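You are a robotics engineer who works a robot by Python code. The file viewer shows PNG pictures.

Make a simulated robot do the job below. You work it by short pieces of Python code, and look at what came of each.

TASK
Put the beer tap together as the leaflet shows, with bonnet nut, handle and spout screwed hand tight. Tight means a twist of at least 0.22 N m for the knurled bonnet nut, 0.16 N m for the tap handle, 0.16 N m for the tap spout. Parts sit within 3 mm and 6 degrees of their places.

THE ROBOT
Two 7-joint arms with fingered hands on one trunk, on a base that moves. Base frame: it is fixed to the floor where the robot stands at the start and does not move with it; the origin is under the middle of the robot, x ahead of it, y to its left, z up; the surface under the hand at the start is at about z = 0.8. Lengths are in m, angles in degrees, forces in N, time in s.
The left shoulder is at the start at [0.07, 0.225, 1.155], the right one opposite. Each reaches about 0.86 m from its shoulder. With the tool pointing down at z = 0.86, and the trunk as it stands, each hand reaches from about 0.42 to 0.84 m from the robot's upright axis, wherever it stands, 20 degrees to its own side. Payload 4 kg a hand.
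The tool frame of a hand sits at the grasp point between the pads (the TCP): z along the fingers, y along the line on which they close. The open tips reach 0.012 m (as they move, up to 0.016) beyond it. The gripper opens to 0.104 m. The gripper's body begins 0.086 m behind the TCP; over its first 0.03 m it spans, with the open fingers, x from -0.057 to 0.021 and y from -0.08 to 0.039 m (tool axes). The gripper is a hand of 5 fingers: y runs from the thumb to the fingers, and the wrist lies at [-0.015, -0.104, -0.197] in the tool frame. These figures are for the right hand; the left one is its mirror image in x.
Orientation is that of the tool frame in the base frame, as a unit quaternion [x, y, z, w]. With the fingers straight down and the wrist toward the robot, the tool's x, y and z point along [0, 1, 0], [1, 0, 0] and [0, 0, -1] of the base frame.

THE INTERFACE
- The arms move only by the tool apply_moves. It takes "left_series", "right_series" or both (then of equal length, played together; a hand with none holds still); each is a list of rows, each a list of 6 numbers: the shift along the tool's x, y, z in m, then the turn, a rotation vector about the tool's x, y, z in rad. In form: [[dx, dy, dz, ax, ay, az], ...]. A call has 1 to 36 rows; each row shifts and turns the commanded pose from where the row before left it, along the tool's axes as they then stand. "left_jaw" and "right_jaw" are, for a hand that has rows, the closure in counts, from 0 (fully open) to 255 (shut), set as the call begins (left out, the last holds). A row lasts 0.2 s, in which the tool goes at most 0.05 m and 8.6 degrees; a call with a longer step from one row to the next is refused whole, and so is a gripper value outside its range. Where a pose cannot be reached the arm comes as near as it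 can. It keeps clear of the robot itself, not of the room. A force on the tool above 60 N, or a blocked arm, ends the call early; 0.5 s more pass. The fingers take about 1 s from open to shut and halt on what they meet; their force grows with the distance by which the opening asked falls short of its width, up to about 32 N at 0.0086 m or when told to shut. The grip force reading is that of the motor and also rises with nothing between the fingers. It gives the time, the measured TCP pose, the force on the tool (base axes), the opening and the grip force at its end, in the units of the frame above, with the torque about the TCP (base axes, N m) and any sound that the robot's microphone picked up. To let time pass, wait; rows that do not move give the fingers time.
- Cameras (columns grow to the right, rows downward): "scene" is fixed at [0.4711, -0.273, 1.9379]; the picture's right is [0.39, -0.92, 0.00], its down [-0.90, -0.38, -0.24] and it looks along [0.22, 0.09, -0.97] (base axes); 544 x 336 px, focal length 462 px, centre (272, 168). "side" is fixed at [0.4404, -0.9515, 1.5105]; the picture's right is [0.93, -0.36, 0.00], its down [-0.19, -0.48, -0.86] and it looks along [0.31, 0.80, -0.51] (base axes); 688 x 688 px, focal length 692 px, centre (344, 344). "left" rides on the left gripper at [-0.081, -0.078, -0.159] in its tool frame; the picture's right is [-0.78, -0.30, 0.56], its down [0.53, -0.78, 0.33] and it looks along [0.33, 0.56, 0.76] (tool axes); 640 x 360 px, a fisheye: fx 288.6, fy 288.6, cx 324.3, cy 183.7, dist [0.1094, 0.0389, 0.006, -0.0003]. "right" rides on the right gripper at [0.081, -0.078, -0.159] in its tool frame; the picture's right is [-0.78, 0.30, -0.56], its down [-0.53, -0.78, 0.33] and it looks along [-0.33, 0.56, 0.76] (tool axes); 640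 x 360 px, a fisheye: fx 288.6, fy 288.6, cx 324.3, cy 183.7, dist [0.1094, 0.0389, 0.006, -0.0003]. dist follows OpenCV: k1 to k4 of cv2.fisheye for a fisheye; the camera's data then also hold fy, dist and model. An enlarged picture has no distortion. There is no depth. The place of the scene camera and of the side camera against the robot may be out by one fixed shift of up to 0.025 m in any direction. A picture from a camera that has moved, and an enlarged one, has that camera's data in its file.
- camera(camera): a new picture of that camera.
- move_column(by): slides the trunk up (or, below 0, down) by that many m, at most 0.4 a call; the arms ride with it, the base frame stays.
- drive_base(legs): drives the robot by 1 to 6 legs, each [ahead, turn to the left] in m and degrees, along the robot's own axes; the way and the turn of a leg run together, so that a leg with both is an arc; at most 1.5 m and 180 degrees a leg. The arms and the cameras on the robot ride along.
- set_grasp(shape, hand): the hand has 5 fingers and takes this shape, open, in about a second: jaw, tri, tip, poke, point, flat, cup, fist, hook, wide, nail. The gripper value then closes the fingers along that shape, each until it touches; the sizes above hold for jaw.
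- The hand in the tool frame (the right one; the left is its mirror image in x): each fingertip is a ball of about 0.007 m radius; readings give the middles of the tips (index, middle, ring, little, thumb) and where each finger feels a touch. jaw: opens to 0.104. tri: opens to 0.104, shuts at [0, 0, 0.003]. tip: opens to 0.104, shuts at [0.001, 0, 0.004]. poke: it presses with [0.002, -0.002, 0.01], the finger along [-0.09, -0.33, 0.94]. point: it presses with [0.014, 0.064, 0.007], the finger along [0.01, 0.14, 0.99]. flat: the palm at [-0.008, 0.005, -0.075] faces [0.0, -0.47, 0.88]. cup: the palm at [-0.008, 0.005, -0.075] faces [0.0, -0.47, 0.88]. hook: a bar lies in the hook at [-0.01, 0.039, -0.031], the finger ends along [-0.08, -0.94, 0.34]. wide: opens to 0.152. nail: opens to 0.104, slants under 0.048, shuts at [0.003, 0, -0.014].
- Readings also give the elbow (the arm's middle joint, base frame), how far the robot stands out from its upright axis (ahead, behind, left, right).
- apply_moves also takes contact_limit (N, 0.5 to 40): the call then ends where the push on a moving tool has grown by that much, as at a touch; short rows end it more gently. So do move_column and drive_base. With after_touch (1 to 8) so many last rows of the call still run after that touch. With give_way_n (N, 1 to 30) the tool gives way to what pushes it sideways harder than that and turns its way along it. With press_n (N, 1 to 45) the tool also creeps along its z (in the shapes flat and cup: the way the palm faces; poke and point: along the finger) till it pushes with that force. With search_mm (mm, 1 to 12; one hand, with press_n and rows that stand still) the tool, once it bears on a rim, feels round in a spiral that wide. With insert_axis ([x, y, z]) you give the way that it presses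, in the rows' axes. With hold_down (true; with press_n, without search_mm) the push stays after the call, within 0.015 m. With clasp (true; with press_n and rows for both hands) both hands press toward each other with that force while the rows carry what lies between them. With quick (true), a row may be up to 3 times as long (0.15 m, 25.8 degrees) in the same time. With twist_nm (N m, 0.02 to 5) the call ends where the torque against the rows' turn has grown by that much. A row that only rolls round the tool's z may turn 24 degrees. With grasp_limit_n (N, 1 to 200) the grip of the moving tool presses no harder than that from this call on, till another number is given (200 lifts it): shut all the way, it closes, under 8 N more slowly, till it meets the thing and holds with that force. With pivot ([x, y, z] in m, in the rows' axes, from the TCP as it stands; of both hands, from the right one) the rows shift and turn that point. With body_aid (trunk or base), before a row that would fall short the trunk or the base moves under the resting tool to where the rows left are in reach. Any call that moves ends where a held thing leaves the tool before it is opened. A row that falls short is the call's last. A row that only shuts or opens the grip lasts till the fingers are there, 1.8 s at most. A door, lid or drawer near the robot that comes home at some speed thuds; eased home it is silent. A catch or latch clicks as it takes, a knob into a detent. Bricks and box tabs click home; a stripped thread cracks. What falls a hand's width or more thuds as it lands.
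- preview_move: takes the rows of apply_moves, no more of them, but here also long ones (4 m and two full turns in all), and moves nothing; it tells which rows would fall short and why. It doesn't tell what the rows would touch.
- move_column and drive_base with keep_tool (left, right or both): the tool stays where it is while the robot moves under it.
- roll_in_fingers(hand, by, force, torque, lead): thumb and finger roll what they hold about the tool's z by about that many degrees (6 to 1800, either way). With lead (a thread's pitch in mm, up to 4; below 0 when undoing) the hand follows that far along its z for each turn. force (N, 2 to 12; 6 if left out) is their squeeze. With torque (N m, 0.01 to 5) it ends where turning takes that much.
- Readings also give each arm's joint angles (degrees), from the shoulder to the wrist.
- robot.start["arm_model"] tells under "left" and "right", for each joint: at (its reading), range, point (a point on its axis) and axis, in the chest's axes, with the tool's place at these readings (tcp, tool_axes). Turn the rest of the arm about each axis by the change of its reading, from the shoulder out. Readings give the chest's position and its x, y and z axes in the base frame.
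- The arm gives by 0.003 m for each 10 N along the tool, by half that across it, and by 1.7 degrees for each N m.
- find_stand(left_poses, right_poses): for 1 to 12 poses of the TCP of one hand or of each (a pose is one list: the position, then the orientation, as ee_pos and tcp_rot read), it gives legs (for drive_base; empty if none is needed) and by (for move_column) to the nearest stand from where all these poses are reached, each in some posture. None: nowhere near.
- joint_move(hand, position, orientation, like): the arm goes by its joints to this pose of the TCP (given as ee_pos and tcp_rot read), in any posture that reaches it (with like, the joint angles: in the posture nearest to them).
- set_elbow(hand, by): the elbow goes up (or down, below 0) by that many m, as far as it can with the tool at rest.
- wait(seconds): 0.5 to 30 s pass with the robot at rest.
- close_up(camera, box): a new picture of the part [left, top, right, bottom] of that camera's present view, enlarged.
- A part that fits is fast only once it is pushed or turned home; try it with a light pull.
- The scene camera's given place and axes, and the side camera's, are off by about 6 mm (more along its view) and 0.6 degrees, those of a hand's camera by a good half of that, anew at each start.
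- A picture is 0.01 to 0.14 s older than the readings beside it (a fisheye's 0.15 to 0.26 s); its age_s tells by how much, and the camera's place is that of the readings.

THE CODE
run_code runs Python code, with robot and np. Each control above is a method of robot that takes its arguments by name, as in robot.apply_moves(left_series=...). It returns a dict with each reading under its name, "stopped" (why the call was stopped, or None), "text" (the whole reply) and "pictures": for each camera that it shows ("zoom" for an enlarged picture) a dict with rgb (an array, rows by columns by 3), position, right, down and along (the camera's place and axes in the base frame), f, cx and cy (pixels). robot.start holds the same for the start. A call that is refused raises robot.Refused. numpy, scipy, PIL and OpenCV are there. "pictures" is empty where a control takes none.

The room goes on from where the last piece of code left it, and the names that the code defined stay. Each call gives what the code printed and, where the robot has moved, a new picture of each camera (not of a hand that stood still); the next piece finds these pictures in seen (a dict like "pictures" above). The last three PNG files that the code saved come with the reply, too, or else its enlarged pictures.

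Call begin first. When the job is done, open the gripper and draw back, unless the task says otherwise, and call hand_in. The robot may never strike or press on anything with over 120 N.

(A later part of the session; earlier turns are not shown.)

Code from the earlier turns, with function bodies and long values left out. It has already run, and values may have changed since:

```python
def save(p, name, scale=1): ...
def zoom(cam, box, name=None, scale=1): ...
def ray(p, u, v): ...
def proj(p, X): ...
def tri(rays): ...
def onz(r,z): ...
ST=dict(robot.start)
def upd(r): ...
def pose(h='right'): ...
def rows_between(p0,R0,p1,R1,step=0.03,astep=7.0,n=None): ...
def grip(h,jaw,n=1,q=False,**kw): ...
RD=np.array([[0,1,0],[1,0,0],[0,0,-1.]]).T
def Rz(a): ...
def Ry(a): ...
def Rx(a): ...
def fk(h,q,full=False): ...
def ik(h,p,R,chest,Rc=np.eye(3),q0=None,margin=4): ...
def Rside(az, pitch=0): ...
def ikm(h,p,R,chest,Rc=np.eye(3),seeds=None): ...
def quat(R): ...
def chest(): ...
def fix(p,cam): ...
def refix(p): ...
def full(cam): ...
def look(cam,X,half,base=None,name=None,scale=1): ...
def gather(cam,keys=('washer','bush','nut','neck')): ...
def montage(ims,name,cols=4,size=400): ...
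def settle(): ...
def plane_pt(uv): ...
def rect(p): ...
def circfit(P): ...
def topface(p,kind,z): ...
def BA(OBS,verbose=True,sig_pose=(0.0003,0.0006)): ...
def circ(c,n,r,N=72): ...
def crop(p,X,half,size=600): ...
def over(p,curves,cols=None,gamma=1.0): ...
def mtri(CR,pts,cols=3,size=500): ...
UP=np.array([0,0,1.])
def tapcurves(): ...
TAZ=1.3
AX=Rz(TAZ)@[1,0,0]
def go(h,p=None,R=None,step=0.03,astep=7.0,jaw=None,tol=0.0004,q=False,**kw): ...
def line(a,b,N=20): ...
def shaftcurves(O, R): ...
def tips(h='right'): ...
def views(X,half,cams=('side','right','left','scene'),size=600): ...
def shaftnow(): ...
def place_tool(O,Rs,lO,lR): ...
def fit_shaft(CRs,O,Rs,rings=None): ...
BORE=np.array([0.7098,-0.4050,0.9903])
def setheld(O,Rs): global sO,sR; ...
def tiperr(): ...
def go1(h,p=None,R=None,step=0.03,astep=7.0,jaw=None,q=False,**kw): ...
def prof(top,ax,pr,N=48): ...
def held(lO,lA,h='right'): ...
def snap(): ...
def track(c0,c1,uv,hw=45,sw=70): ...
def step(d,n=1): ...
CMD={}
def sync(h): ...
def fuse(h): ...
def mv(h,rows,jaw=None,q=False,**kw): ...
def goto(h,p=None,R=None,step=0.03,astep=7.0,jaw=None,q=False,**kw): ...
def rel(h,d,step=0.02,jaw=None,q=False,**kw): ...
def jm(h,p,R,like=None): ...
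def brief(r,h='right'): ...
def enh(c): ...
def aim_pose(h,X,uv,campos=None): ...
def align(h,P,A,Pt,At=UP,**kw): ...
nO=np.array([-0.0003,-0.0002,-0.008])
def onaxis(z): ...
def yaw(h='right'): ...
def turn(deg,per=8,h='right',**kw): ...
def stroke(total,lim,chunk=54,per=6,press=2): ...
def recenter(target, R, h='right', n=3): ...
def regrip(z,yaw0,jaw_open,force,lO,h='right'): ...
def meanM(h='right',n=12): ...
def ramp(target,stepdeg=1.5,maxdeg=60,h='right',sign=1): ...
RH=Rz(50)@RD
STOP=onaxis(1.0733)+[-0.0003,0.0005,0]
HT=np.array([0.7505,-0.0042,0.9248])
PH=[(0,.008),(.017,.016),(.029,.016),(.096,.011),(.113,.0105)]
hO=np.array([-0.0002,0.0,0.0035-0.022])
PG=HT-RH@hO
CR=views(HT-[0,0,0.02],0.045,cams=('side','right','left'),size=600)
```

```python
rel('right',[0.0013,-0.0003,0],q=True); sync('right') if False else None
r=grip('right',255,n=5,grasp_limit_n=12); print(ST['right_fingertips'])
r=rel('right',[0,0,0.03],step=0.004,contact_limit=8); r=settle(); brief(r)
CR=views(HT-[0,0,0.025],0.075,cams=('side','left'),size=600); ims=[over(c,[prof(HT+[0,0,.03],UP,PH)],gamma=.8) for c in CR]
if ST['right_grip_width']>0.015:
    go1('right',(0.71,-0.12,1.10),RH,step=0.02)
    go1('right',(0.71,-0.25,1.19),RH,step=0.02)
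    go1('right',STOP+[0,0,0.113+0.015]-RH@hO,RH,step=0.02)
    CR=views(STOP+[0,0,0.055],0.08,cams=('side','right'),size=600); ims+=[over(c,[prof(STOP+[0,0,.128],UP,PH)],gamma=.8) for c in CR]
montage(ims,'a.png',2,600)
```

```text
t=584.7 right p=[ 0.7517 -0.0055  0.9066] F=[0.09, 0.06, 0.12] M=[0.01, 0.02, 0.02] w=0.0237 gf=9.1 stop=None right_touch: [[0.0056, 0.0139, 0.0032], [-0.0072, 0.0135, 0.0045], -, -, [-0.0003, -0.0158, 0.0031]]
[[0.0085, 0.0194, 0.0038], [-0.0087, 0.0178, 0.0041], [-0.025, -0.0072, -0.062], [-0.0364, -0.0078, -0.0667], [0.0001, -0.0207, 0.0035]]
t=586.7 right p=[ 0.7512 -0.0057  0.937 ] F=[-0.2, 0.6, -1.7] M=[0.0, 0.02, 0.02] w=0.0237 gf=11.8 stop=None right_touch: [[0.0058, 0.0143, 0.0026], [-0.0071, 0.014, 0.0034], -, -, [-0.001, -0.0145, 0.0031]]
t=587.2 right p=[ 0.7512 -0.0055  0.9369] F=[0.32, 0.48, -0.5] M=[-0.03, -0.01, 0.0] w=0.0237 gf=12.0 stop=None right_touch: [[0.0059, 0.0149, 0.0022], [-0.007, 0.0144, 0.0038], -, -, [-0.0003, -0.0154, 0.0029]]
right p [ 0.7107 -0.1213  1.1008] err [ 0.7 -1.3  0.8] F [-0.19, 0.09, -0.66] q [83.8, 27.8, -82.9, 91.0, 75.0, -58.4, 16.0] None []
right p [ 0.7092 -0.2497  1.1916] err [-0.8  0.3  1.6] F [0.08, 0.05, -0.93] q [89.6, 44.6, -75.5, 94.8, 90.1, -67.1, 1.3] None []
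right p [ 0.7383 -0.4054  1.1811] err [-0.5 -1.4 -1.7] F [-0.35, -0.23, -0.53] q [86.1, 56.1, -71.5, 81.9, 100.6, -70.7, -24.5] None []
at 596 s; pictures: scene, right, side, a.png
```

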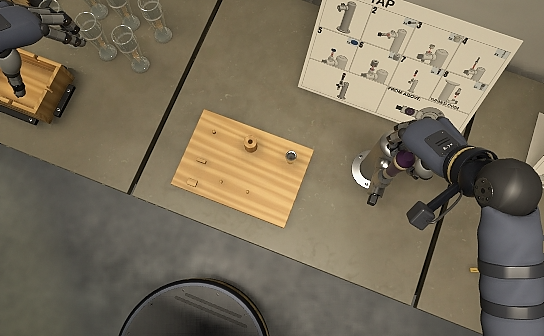

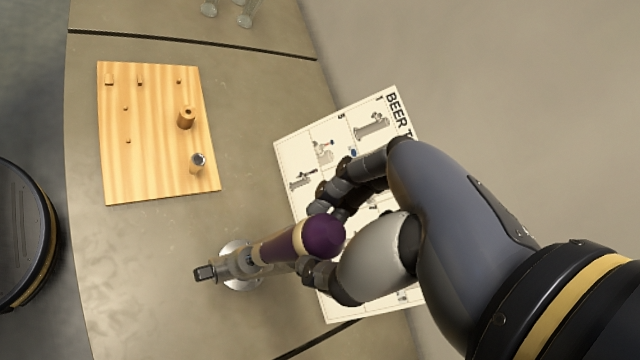

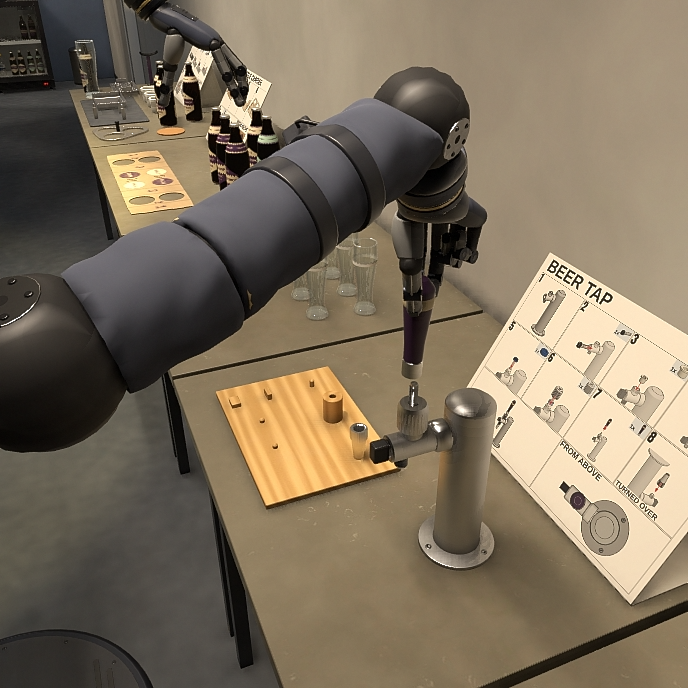

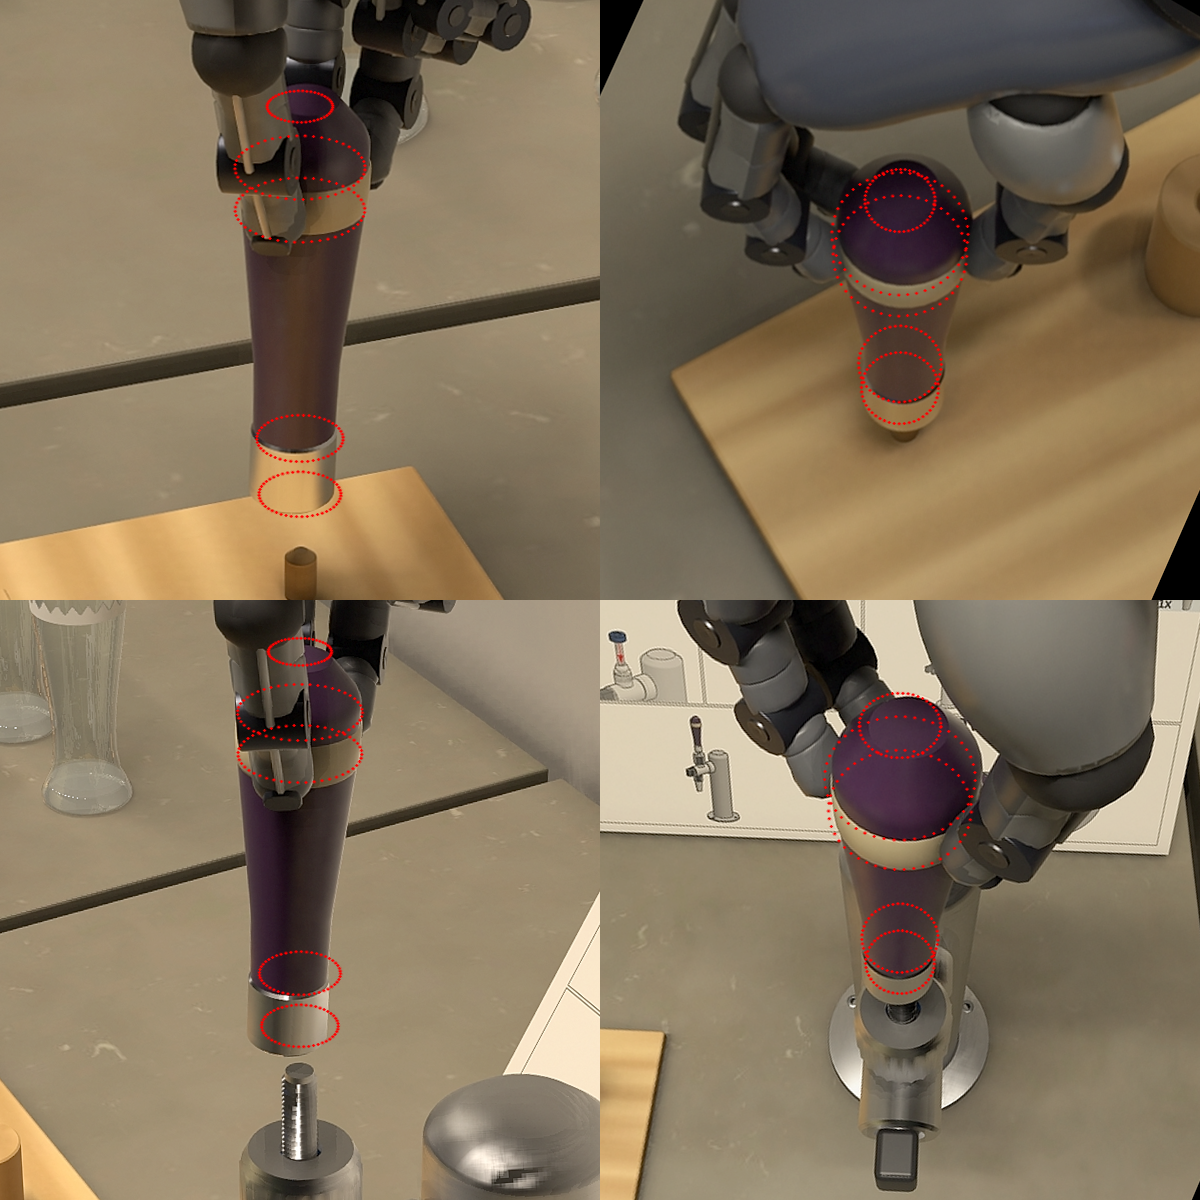

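```python
go1('left',(0.61,-0.02,1.17),Rz(-25)@RD)
pl,Rl=aim_pose('left',STOP+[0,0,0.04],(450,85),campos=(0.44,-0.20,1.19))
c=CMD['left']; print(robot.preview_move(left_series=rows_between(c[0],c[1],pl,Rl,0.03,5))['text'])
go1('left',pl,Rl,step=0.02,astep=5,contact_limit=5)
CR=views(STOP+[0,0,0.05],0.085,cams=('side','left'),size=850); montage([over(c,[line(onaxis(1.02),onaxis(1.21),39)],gamma=.8) for c in CR],'a.png',2,850)
```

```text
left p [ 0.6093 -0.02    1.168 ] err [-0.7  0.  -2. ] F [0.51, 0.24, 0.53] q [127.5, 41.1, -122.2, 122.7, -103.0, 48.2, -118.3] None []
left hand would fall short: row 6, 7, 8 (row 6: joint 5 at its end (1 is at the shoulder); short by 0.006 m and 1.0 degrees; another posture of the arm reaches the last pose; with body_aid the robot looks for a place from which the rows are in reach)
left fingertips at the last pose, as now bent (base frame): [[0.653, -0.21, 1.137], [0.66, -0.195, 1.135], [0.665, -0.178, 1.137], [0.658, -0.158, 1.148], [0.566, -0.179, 1.065]]
left p [ 0.6089 -0.1498  1.1204] err [-2.  41.8 18.1] F [-0.02, 0.14, 0.1] q [118.0, 13.6, -130.6, 129.7, -164.0, 66.8, -47.9] None ['left hand out of reach, approached as far as the arm can: row 8 (row 8: joint 5 at its end (1 is at the shoulder); short by 0.01 m and 3.0 degrees)']
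at 605 s; pictures: scene, left, side, a.png
```

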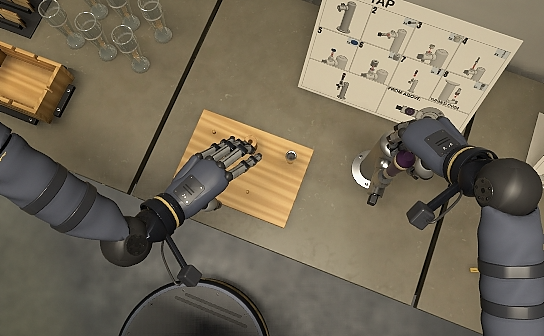

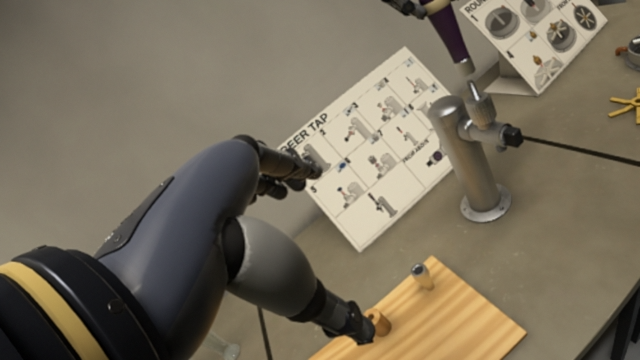

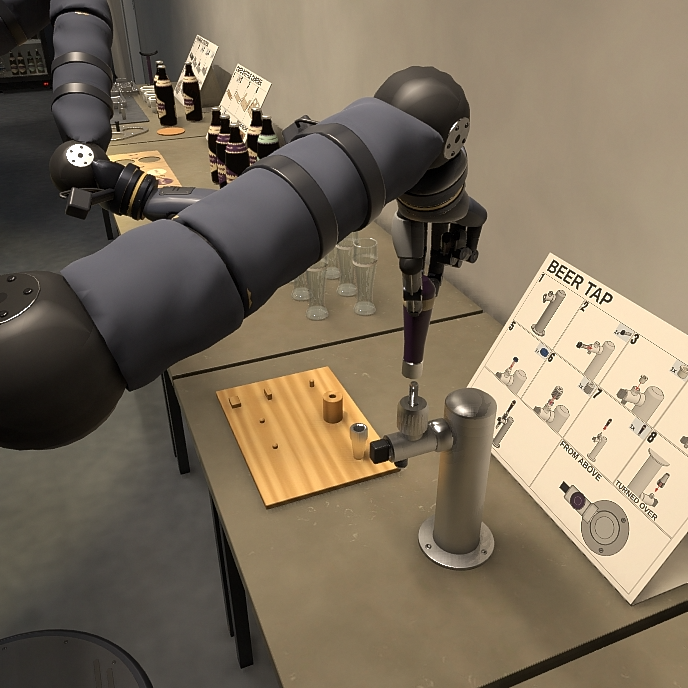

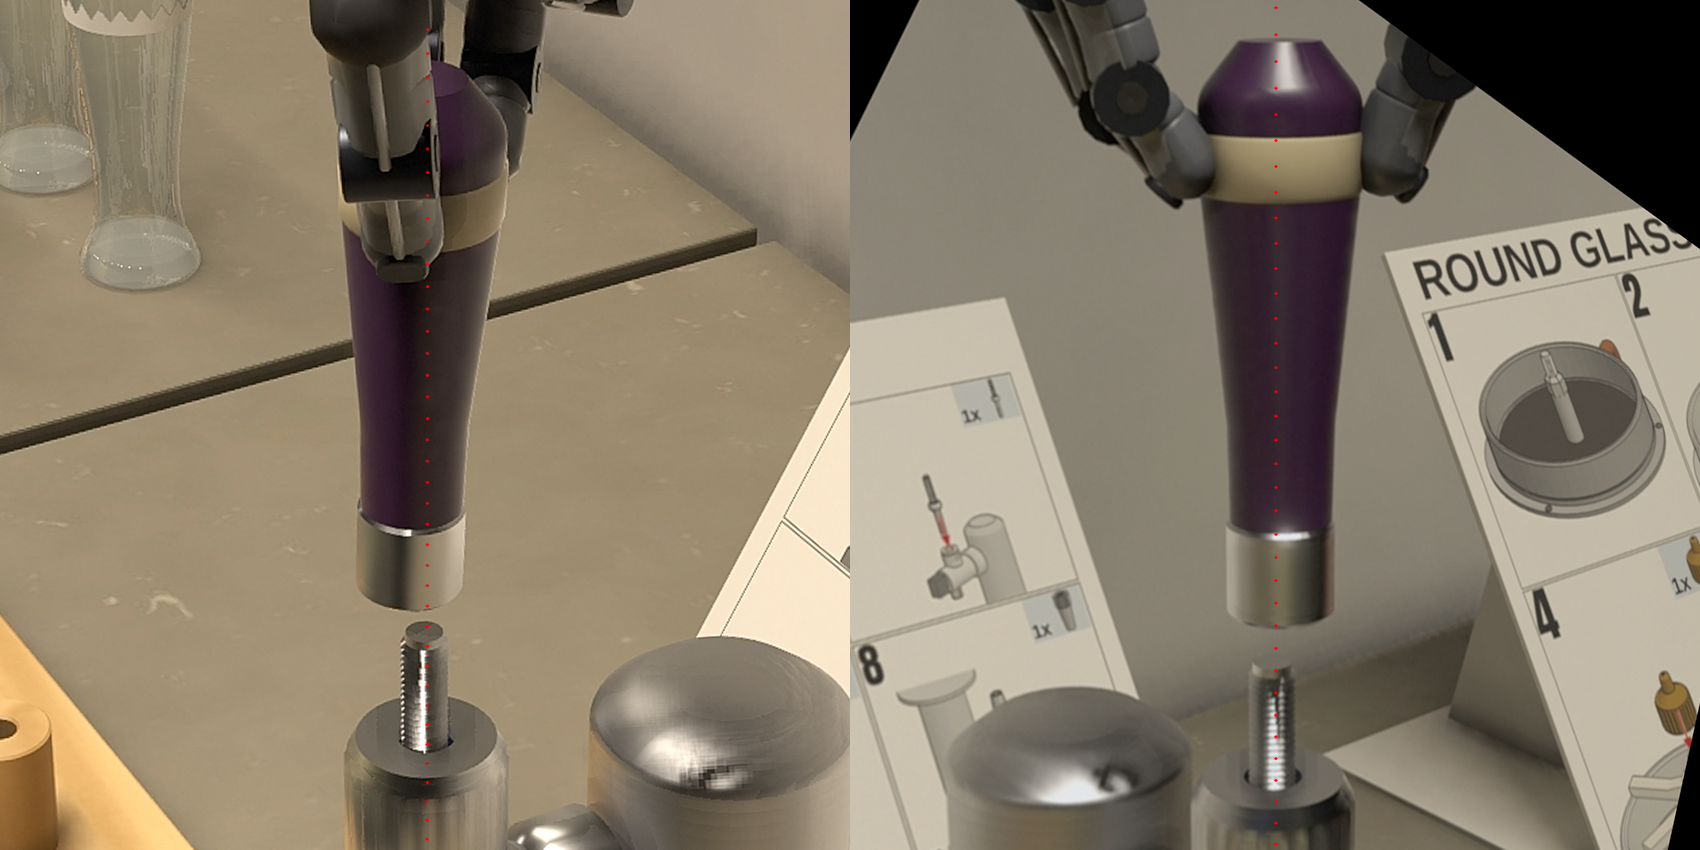

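```python
def offs(CR,ds):
    A=np.array([c['right'][:2] for c in CR]); return np.linalg.lstsq(A,np.array(ds)*0.001,rcond=None)[0]
eb=offs(CR,[-2.9,1.7]); et=offs(CR,[-0.2,1.6]); print(eb*1000,et*1000)
hb=STOP+np.r_[eb,0.0125]
r=align('right',hb,np.r_[et-eb,0.088],STOP+[0,0,0.005],step=0.003); settle()
CR=views(STOP+[0,0,0.05],0.085,cams=('side','left'),size=850); montage([over(c,[line(onaxis(1.02),onaxis(1.21),39)],gamma=.8) for c in CR],'a.png',2,850)
```

```text
[-3.0993  0.3484] [-0.924  -1.3117]
t=606.3 right p=[ 0.7391 -0.4025  1.1747] F=[-0.2, 0.4, -1.1] M=[-0.01, -0.02, 0.0] w=0.0243 gf=11.0 stop=None right_touch: [[0.006, 0.0141, 0.0021], [-0.0066, 0.0131, 0.0025], -, -, [-0.0006, -0.0157, 0.0024]]
at 607 s; pictures: scene, right, side, a.png
```

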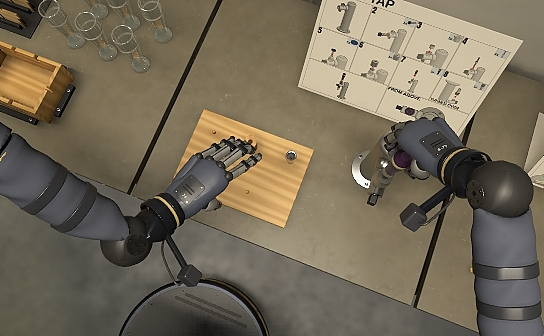

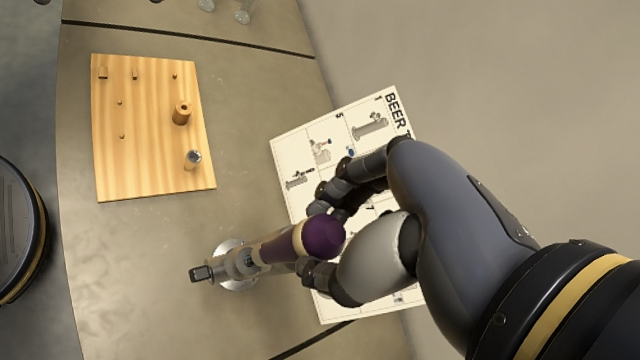

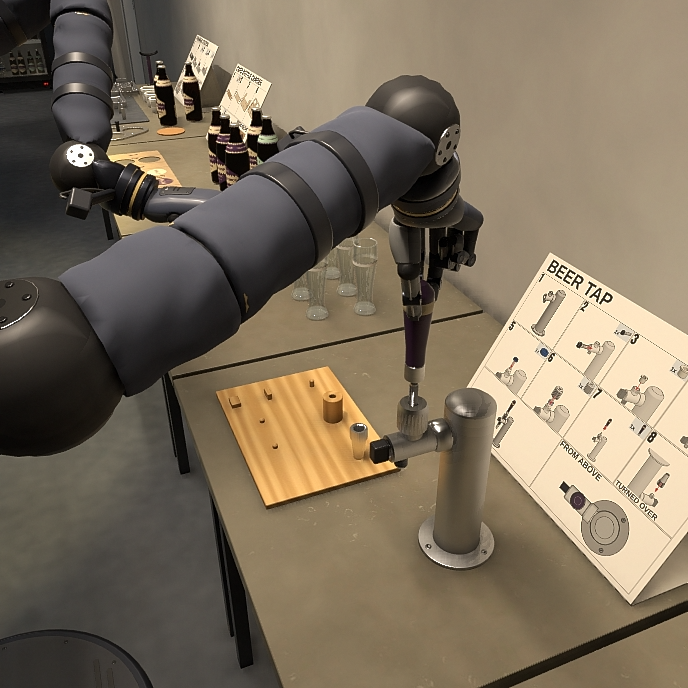

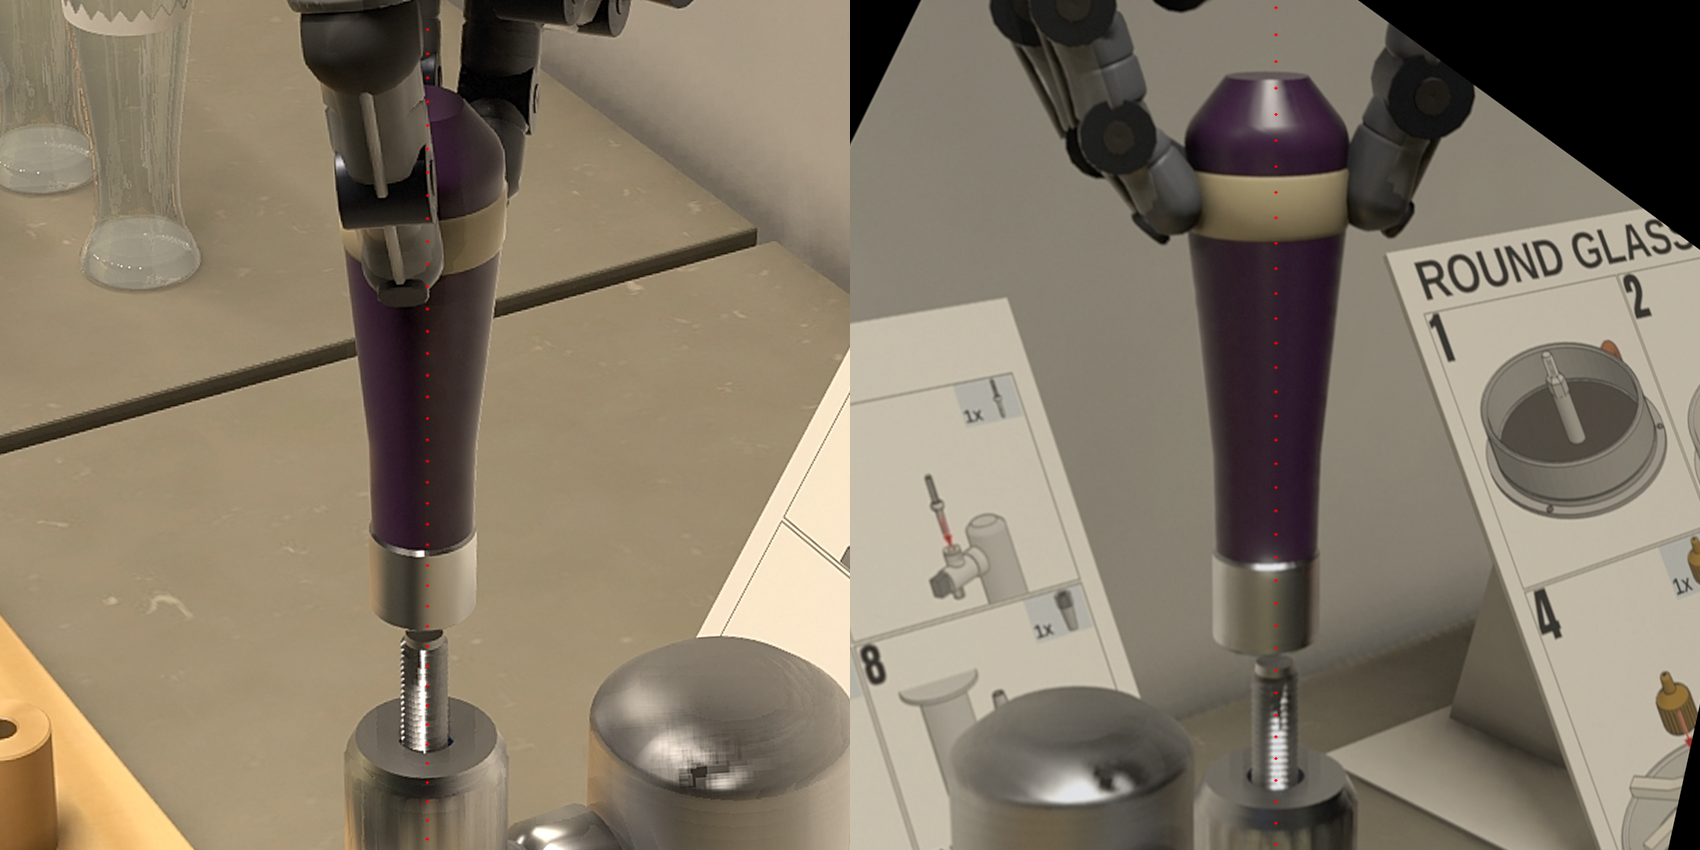

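```python
e=offs(CR,[-0.2,-1.3]); rel('right',np.r_[-e,0],q=True)
r=rel('right',[0,0,-0.02],step=0.0008,contact_limit=3); r=settle(); brief(r)
CR=views(STOP+[0,0,0.05],0.085,cams=('side','left'),size=850); montage([over(c,[line(onaxis(1.02),onaxis(1.21),39)],gamma=.8) for c in CR],'a.png',2,850)
```

```text
t=612.9 right p=[ 0.7387 -0.4044  1.1565] F=[0.3, 0.1, 1.2] M=[0.06, -0.1, -0.01] w=0.0221 gf=11.7 stop=stopped in row 25 (right hand): the force on the tool changed by as much as was asked; the commanded pose now lies on the row's line, as far along as the tool got right_touch: [[0.0063, 0.014, 0.0037], [-0.0051, 0.0138, 0.0107], -, -, [-0.0009, -0.0153, 0.0018]] | stopped in row 25 (right hand): the force on the tool changed by as much as was asked; the commanded pose now lies on the row's line, as far along as the tool got
t=613.4 right p=[ 0.7387 -0.4044  1.1565] F=[-0.12, -0.65, 0.73] M=[0.02, -0.04, -0.03] w=0.0221 gf=12.4 stop=None right_touch: [[0.007, 0.0149, 0.0025], [-0.0055, 0.0143, 0.0097], -, -, [-0.0009, -0.0149, 0.0024]]
at 613 s; pictures: scene, right, side, a.png
```

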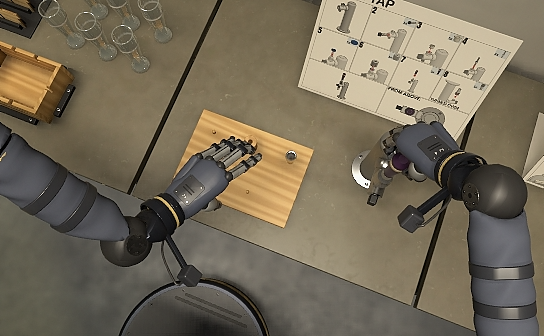

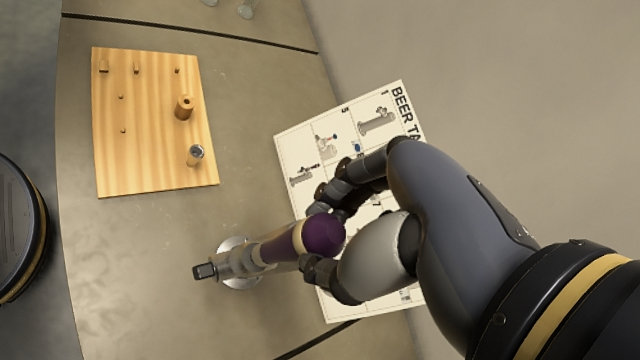

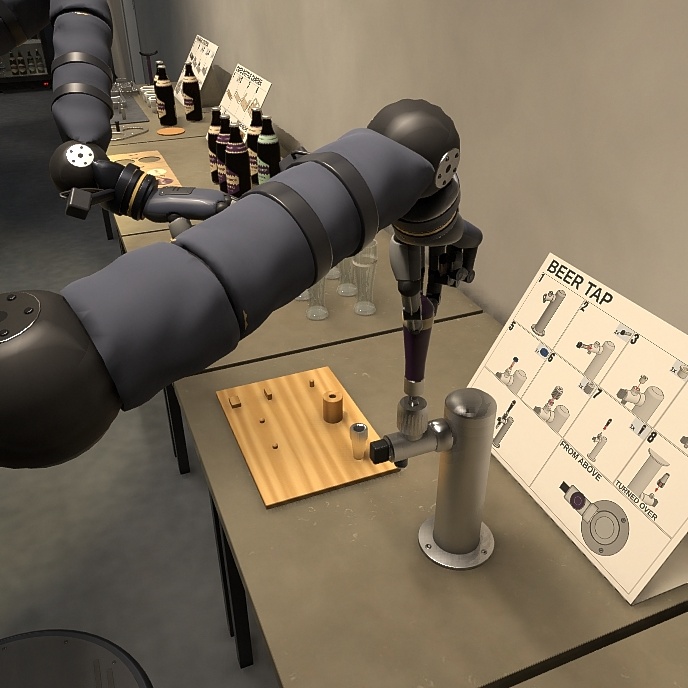

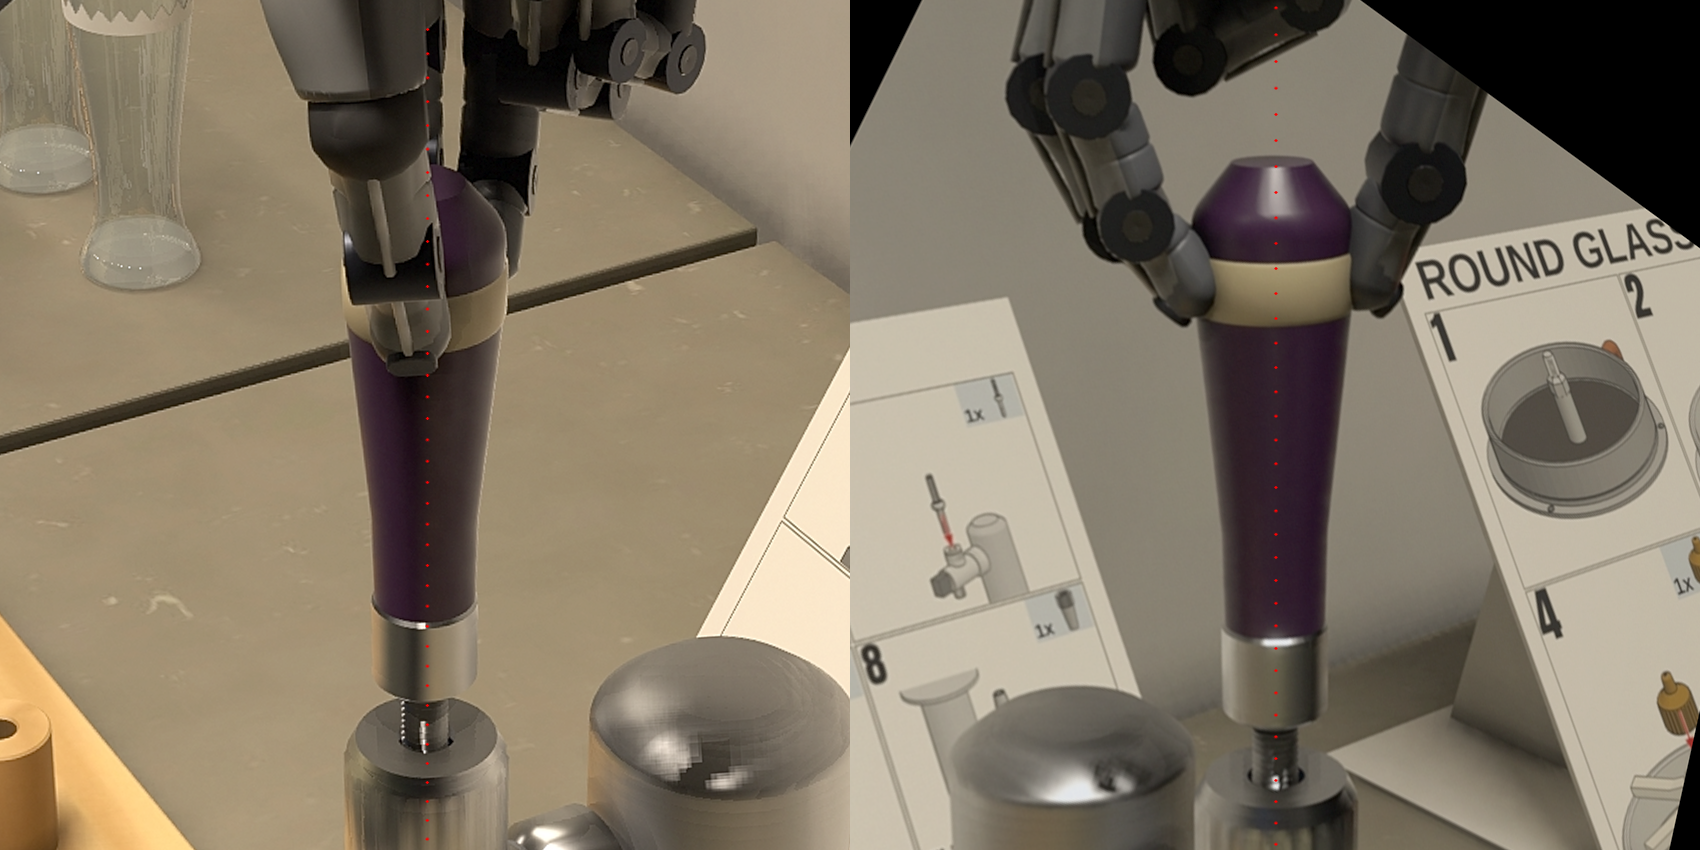

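```python
def turnv(deg,per=6,h='right',**kw):
    n=int(np.ceil(abs(deg)/per)); a=pose(h)[1].T@[0,0,-1.]
    if 'press_n' in kw: kw['insert_axis']=a.tolist()
    r=mv(h,[[0,0,0]+list(a*np.radians(deg/n))]*n,q=True,**kw)
    ex=[l for l in r['text'].split('\n') if any(w in l for w in ('reach','sound','heard','crack','click'))]
    print(f"yaw {yaw(h):.1f} p {pose(h)[0]} F {ST[h+'_contact_force']} M {ST[h+'_moment']} gf {ST[h+'_grip_force']} w {ST[h+'_grip_width']}",r['stopped'],ex); return r
def ferr(): return [over(c,[circ(onaxis(z),UP,0.011,40) for z in (1.0475,)],gamma=.8) for c in views(onaxis(1.06),0.03,cams=('left',),size=450)]
ims=ferr(); y0=yaw()
r=turnv(5,per=1,press_n=3,twist_nm=0.1)
for k in range(4):
    r=turnv(33,per=5,press_n=3,twist_nm=0.1)
    if r['stopped'] or 'out of reach' in r['text']: break
TOT=y0-yaw(); print(ST['right_joint angles']); ims+=ferr()
r=rel('right',[0,0,0.004],step=0.0007,contact_limit=5); r=settle(); brief(r); ims+=ferr()
montage(ims,'a.png',3,450)
```

```text
yaw 44.7 p [ 0.7384 -0.404   1.1564] F [-0.4, 0.4, 3.1] M [0.06, -0.07, 0.04] gf 12.5 w 0.022 None []
yaw 11.7 p [ 0.7395 -0.4042  1.1572] F [2.0, -0.4, 1.9] M [0.0, -0.05, 0.04] gf 12.0 w 0.0213 None []
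yaw -21.3 p [ 0.7386 -0.4043  1.1569] F [0.1, -0.9, 1.4] M [-0.04, -0.06, 0.03] gf 11.9 w 0.0214 None []
yaw -54.0 p [ 0.7385 -0.4045  1.1567] F [-1.2, 0.2, 1.1] M [-0.04, -0.03, 0.01] gf 11.9 w 0.0215 None []
yaw -87.4 p [ 0.7384 -0.4043  1.1565] F [0.5, -0.9, 1.7] M [-0.05, -0.03, 0.05] gf 11.4 w 0.021 None []
[96.8, 32.0, -93.4, 75.3, 66.5, -116.4, 123.7]
t=624.0 right p=[ 0.7394 -0.4038  1.1578] F=[-0.6, -0.5, -2.2] M=[-0.08, 0.03, 0.04] w=0.0207 gf=12.2 stop=stopped in row 6 (right hand): the force on the tool changed by as much as was asked; the commanded pose now lies on the row's line, as far along as the tool got right_touch: [[0.0072, 0.0137, 0.0031], [-0.0065, 0.0134, 0.0104], -, -, [-0.0009, -0.0154, 0.0018]] | stopped in row 6 (right hand): the force on the tool changed by as much as was asked; the commanded pose now lies on the row's line, as far along as the tool got
t=624.5 right p=[ 0.7396 -0.4039  1.1577] F=[-0.49, -0.23, -2.3] M=[-0.04, 0.03, -0.02] w=0.0207 gf=11.5 stop=None right_touch: [[0.0072, 0.0133, 0.0039], [-0.0062, 0.0136, 0.01], -, -, [-0.0018, -0.0153, 0.0019]]
at 625 s; pictures: scene, right, side, a.png
```

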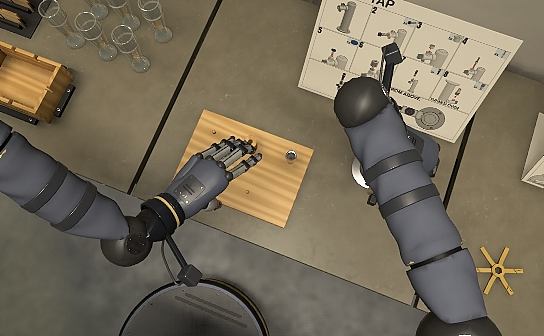

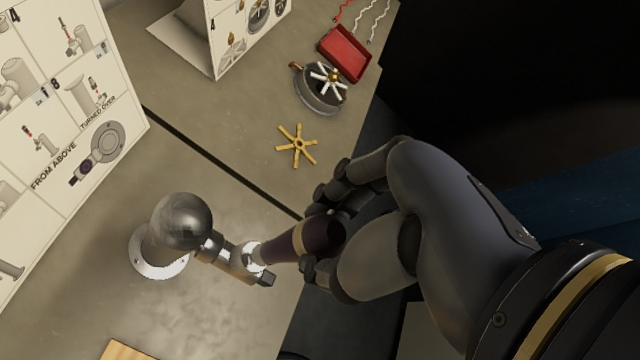

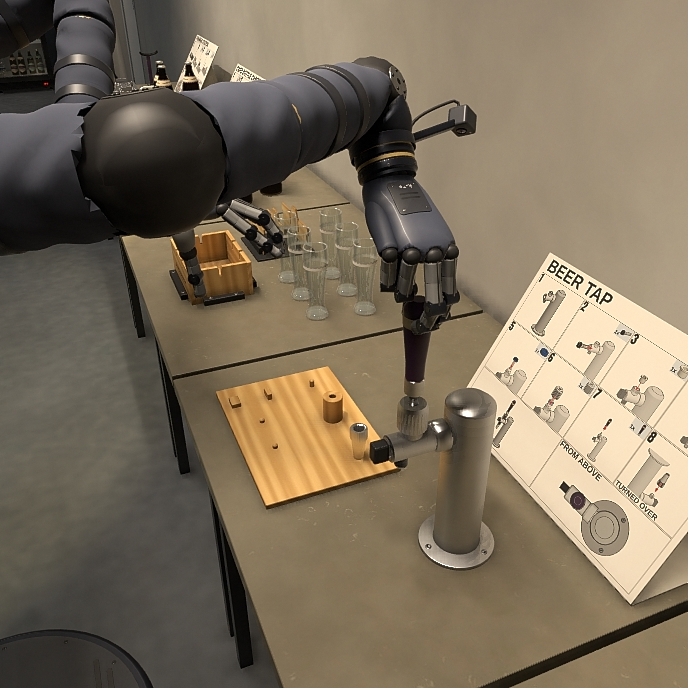

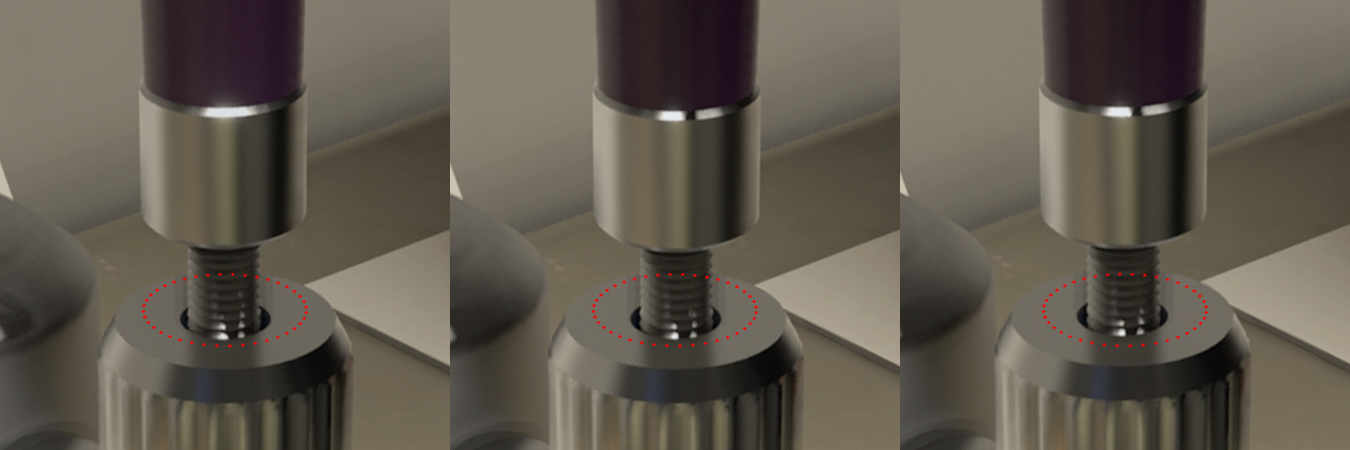

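```python
rel('right',[0,0,-0.001],q=True)
AXN=np.array([0.7391,-0.4043,0]); ims=[]
for k in range(5):
    if not regrip(1.156-TOT/360*0.0015,65,135,15,hO): break
    ok,a=stroke(144,0.08,chunk=72,per=5); TOT+=a; print('total',TOT); ims+=ferr()
    if not ok: break
montage(ims,'a.png',5,360)
```

```text
t=638.0 right p=[ 0.7382 -0.4037  1.1545] F=[-0.08, 0.27, 0.11] M=[-0.02, -0.04, -0.01] w=0.023 gf=10.5 stop=None right_touch: [[0.0061, 0.0121, 0.0036], [-0.0056, 0.0136, 0.0032], -, -, [-0.0008, -0.0163, 0.0024]]
yaw -7.1 p [ 0.7387 -0.4032  1.1532] F [1.5, 0.3, 2.4] M [0.04, -0.02, 0.04] gf 15.2 w 0.0216 None []
yaw -79.0 p [ 0.7402 -0.4047  1.1539] F [2.0, -0.5, 2.5] M [-0.04, -0.06, 0.01] gf 15.0 w 0.0218 None []
total 281.0279359629768
t=656.9 right p=[ 0.7384 -0.4041  1.1543] F=[-0.01, 0.55, -0.03] M=[-0.01, -0.01, 0.01] w=0.0239 gf=10.7 stop=None right_touch: [[0.0058, 0.0127, 0.0041], [-0.0073, 0.0125, 0.0035], -, -, [-0.001, -0.0155, 0.0031]]
yaw -6.9 p [ 0.7386 -0.4044  1.1531] F [0.2, 0.2, 1.2] M [0.0, -0.05, 0.0] gf 10.2 w 0.0219 None []
yaw -78.9 p [ 0.7381 -0.4044  1.1519] F [1.9, 0.2, 0.7] M [0.02, 0.02, 0.02] gf 15.1 w 0.0235 None []
total 424.70989849853737
t=676.3 right p=[ 0.7396 -0.404   1.1551] F=[0.0, 0.16, 0.1] M=[0.01, 0.0, -0.01] w=0.0251 gf=10.6 stop=None right_touch: [[0.0077, 0.0134, 0.0042], [-0.0067, 0.0119, 0.0027], -, -, [0.0, -0.0163, 0.0025]]
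yaw -6.8 p [ 0.7398 -0.404   1.154 ] F [0.1, -1.9, 1.4] M [0.0, 0.0, 0.02] gf 15.0 w 0.023 None []
yaw -79.2 p [ 0.7394 -0.4043  1.1526] F [-0.7, -2.2, 3.5] M [-0.01, 0.0, 0.03] gf 14.5 w 0.0231 None []
total 568.8570288471593
t=696.0 right p=[ 0.7392 -0.4047  1.1555] F=[0.28, 0.36, 0.01] M=[0.05, 0.01, 0.0] w=0.0231 gf=15.0 stop=None right_touch: [[0.0072, 0.0126, 0.0044], [-0.0072, 0.0129, 0.0049], -, -, [-0.0007, -0.0149, 0.0019]]
yaw -6.7 p [ 0.739  -0.4044  1.1546] F [-0.1, 0.4, 2.1] M [0.01, 0.02, 0.02] gf 15.3 w 0.0226 None []
yaw -79.0 p [ 0.7376 -0.4049  1.153 ] F [0.6, -0.8, 0.5] M [-0.05, 0.0, 0.0] gf 15.2 w 0.0226 None []
total 712.6529574581108
t=715.6 right p=[ 0.7396 -0.404   1.1538] F=[0.16, 0.58, 0.22] M=[0.06, -0.02, 0.01] w=0.0184 gf=14.8 stop=None right_touch: [[0.0071, 0.011, 0.0038], [-0.0064, 0.011, 0.0035], -, -, [-0.0001, -0.017, 0.0032]]
yaw -6.6 p [ 0.7399 -0.4041  1.1529] F [0.2, -1.8, 1.5] M [0.01, -0.01, 0.06] gf 15.5 w 0.0184 None []
yaw -78.9 p [ 0.7388 -0.4048  1.1525] F [-1.5, -1.6, 1.4] M [0.01, -0.01, 0.01] gf 14.8 w 0.0185 None []
total 856.4458054957825
at 723 s; pictures: scene, right, side, a.png
```

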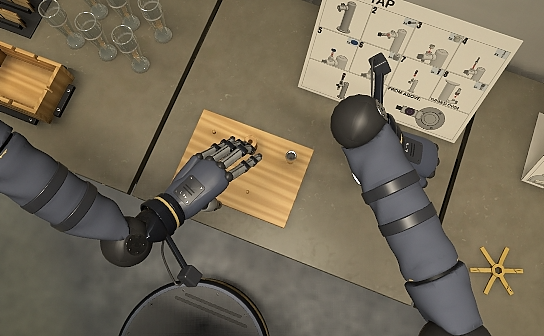

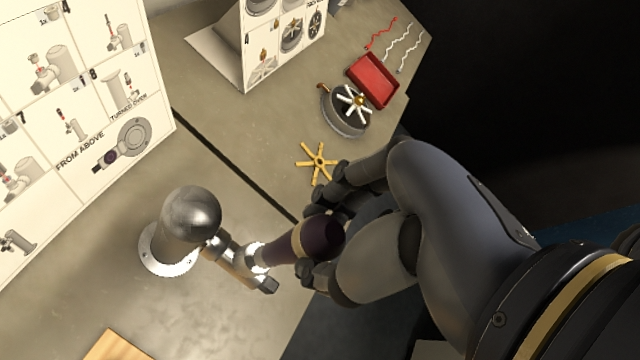

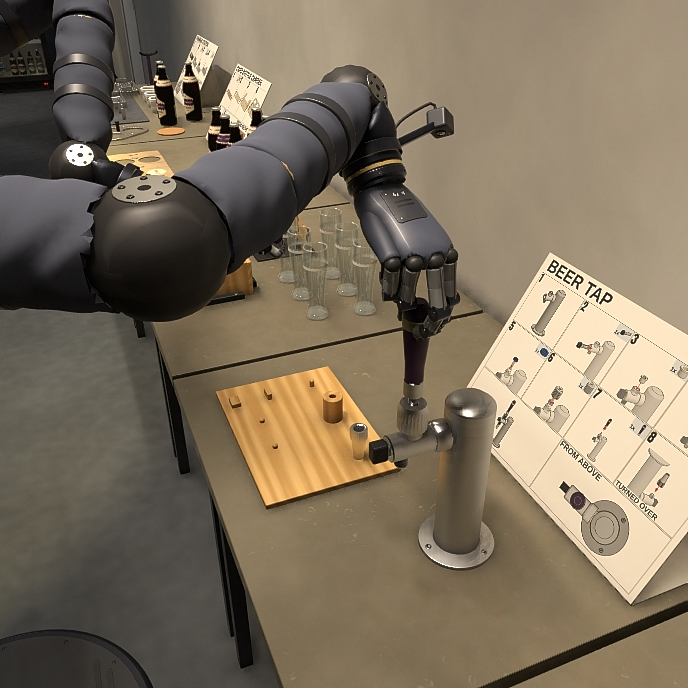

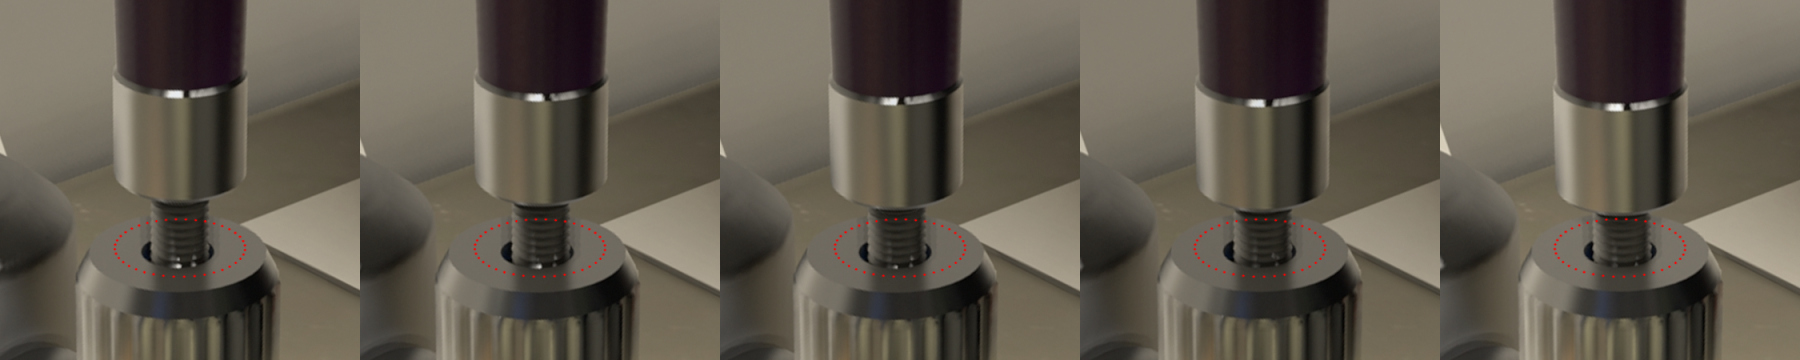

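```python
def knobcurves(roll=0,dx=0):
    R=Rz(TAZ)@Rx(roll); O=BORE+AX*dx; kb=[]
    for x in (-.019,-.001):
        q=[O+R@[x,a,b] for a,b in [(-.0075,-.012),(.0075,-.012),(.0075,.012),(-.0075,.012)]]; kb+=[line(q[i],q[(i+1)%4],10) for i in range(4)]
    return [np.vstack(kb)]
CR=views(BORE,0.03,cams=('side','left','right','scene'),size=600); montage([over(c,knobcurves(),gamma=.6) for c in CR],'a.png',2,600)
```

```text
at 723 s; pictures: a.png
```

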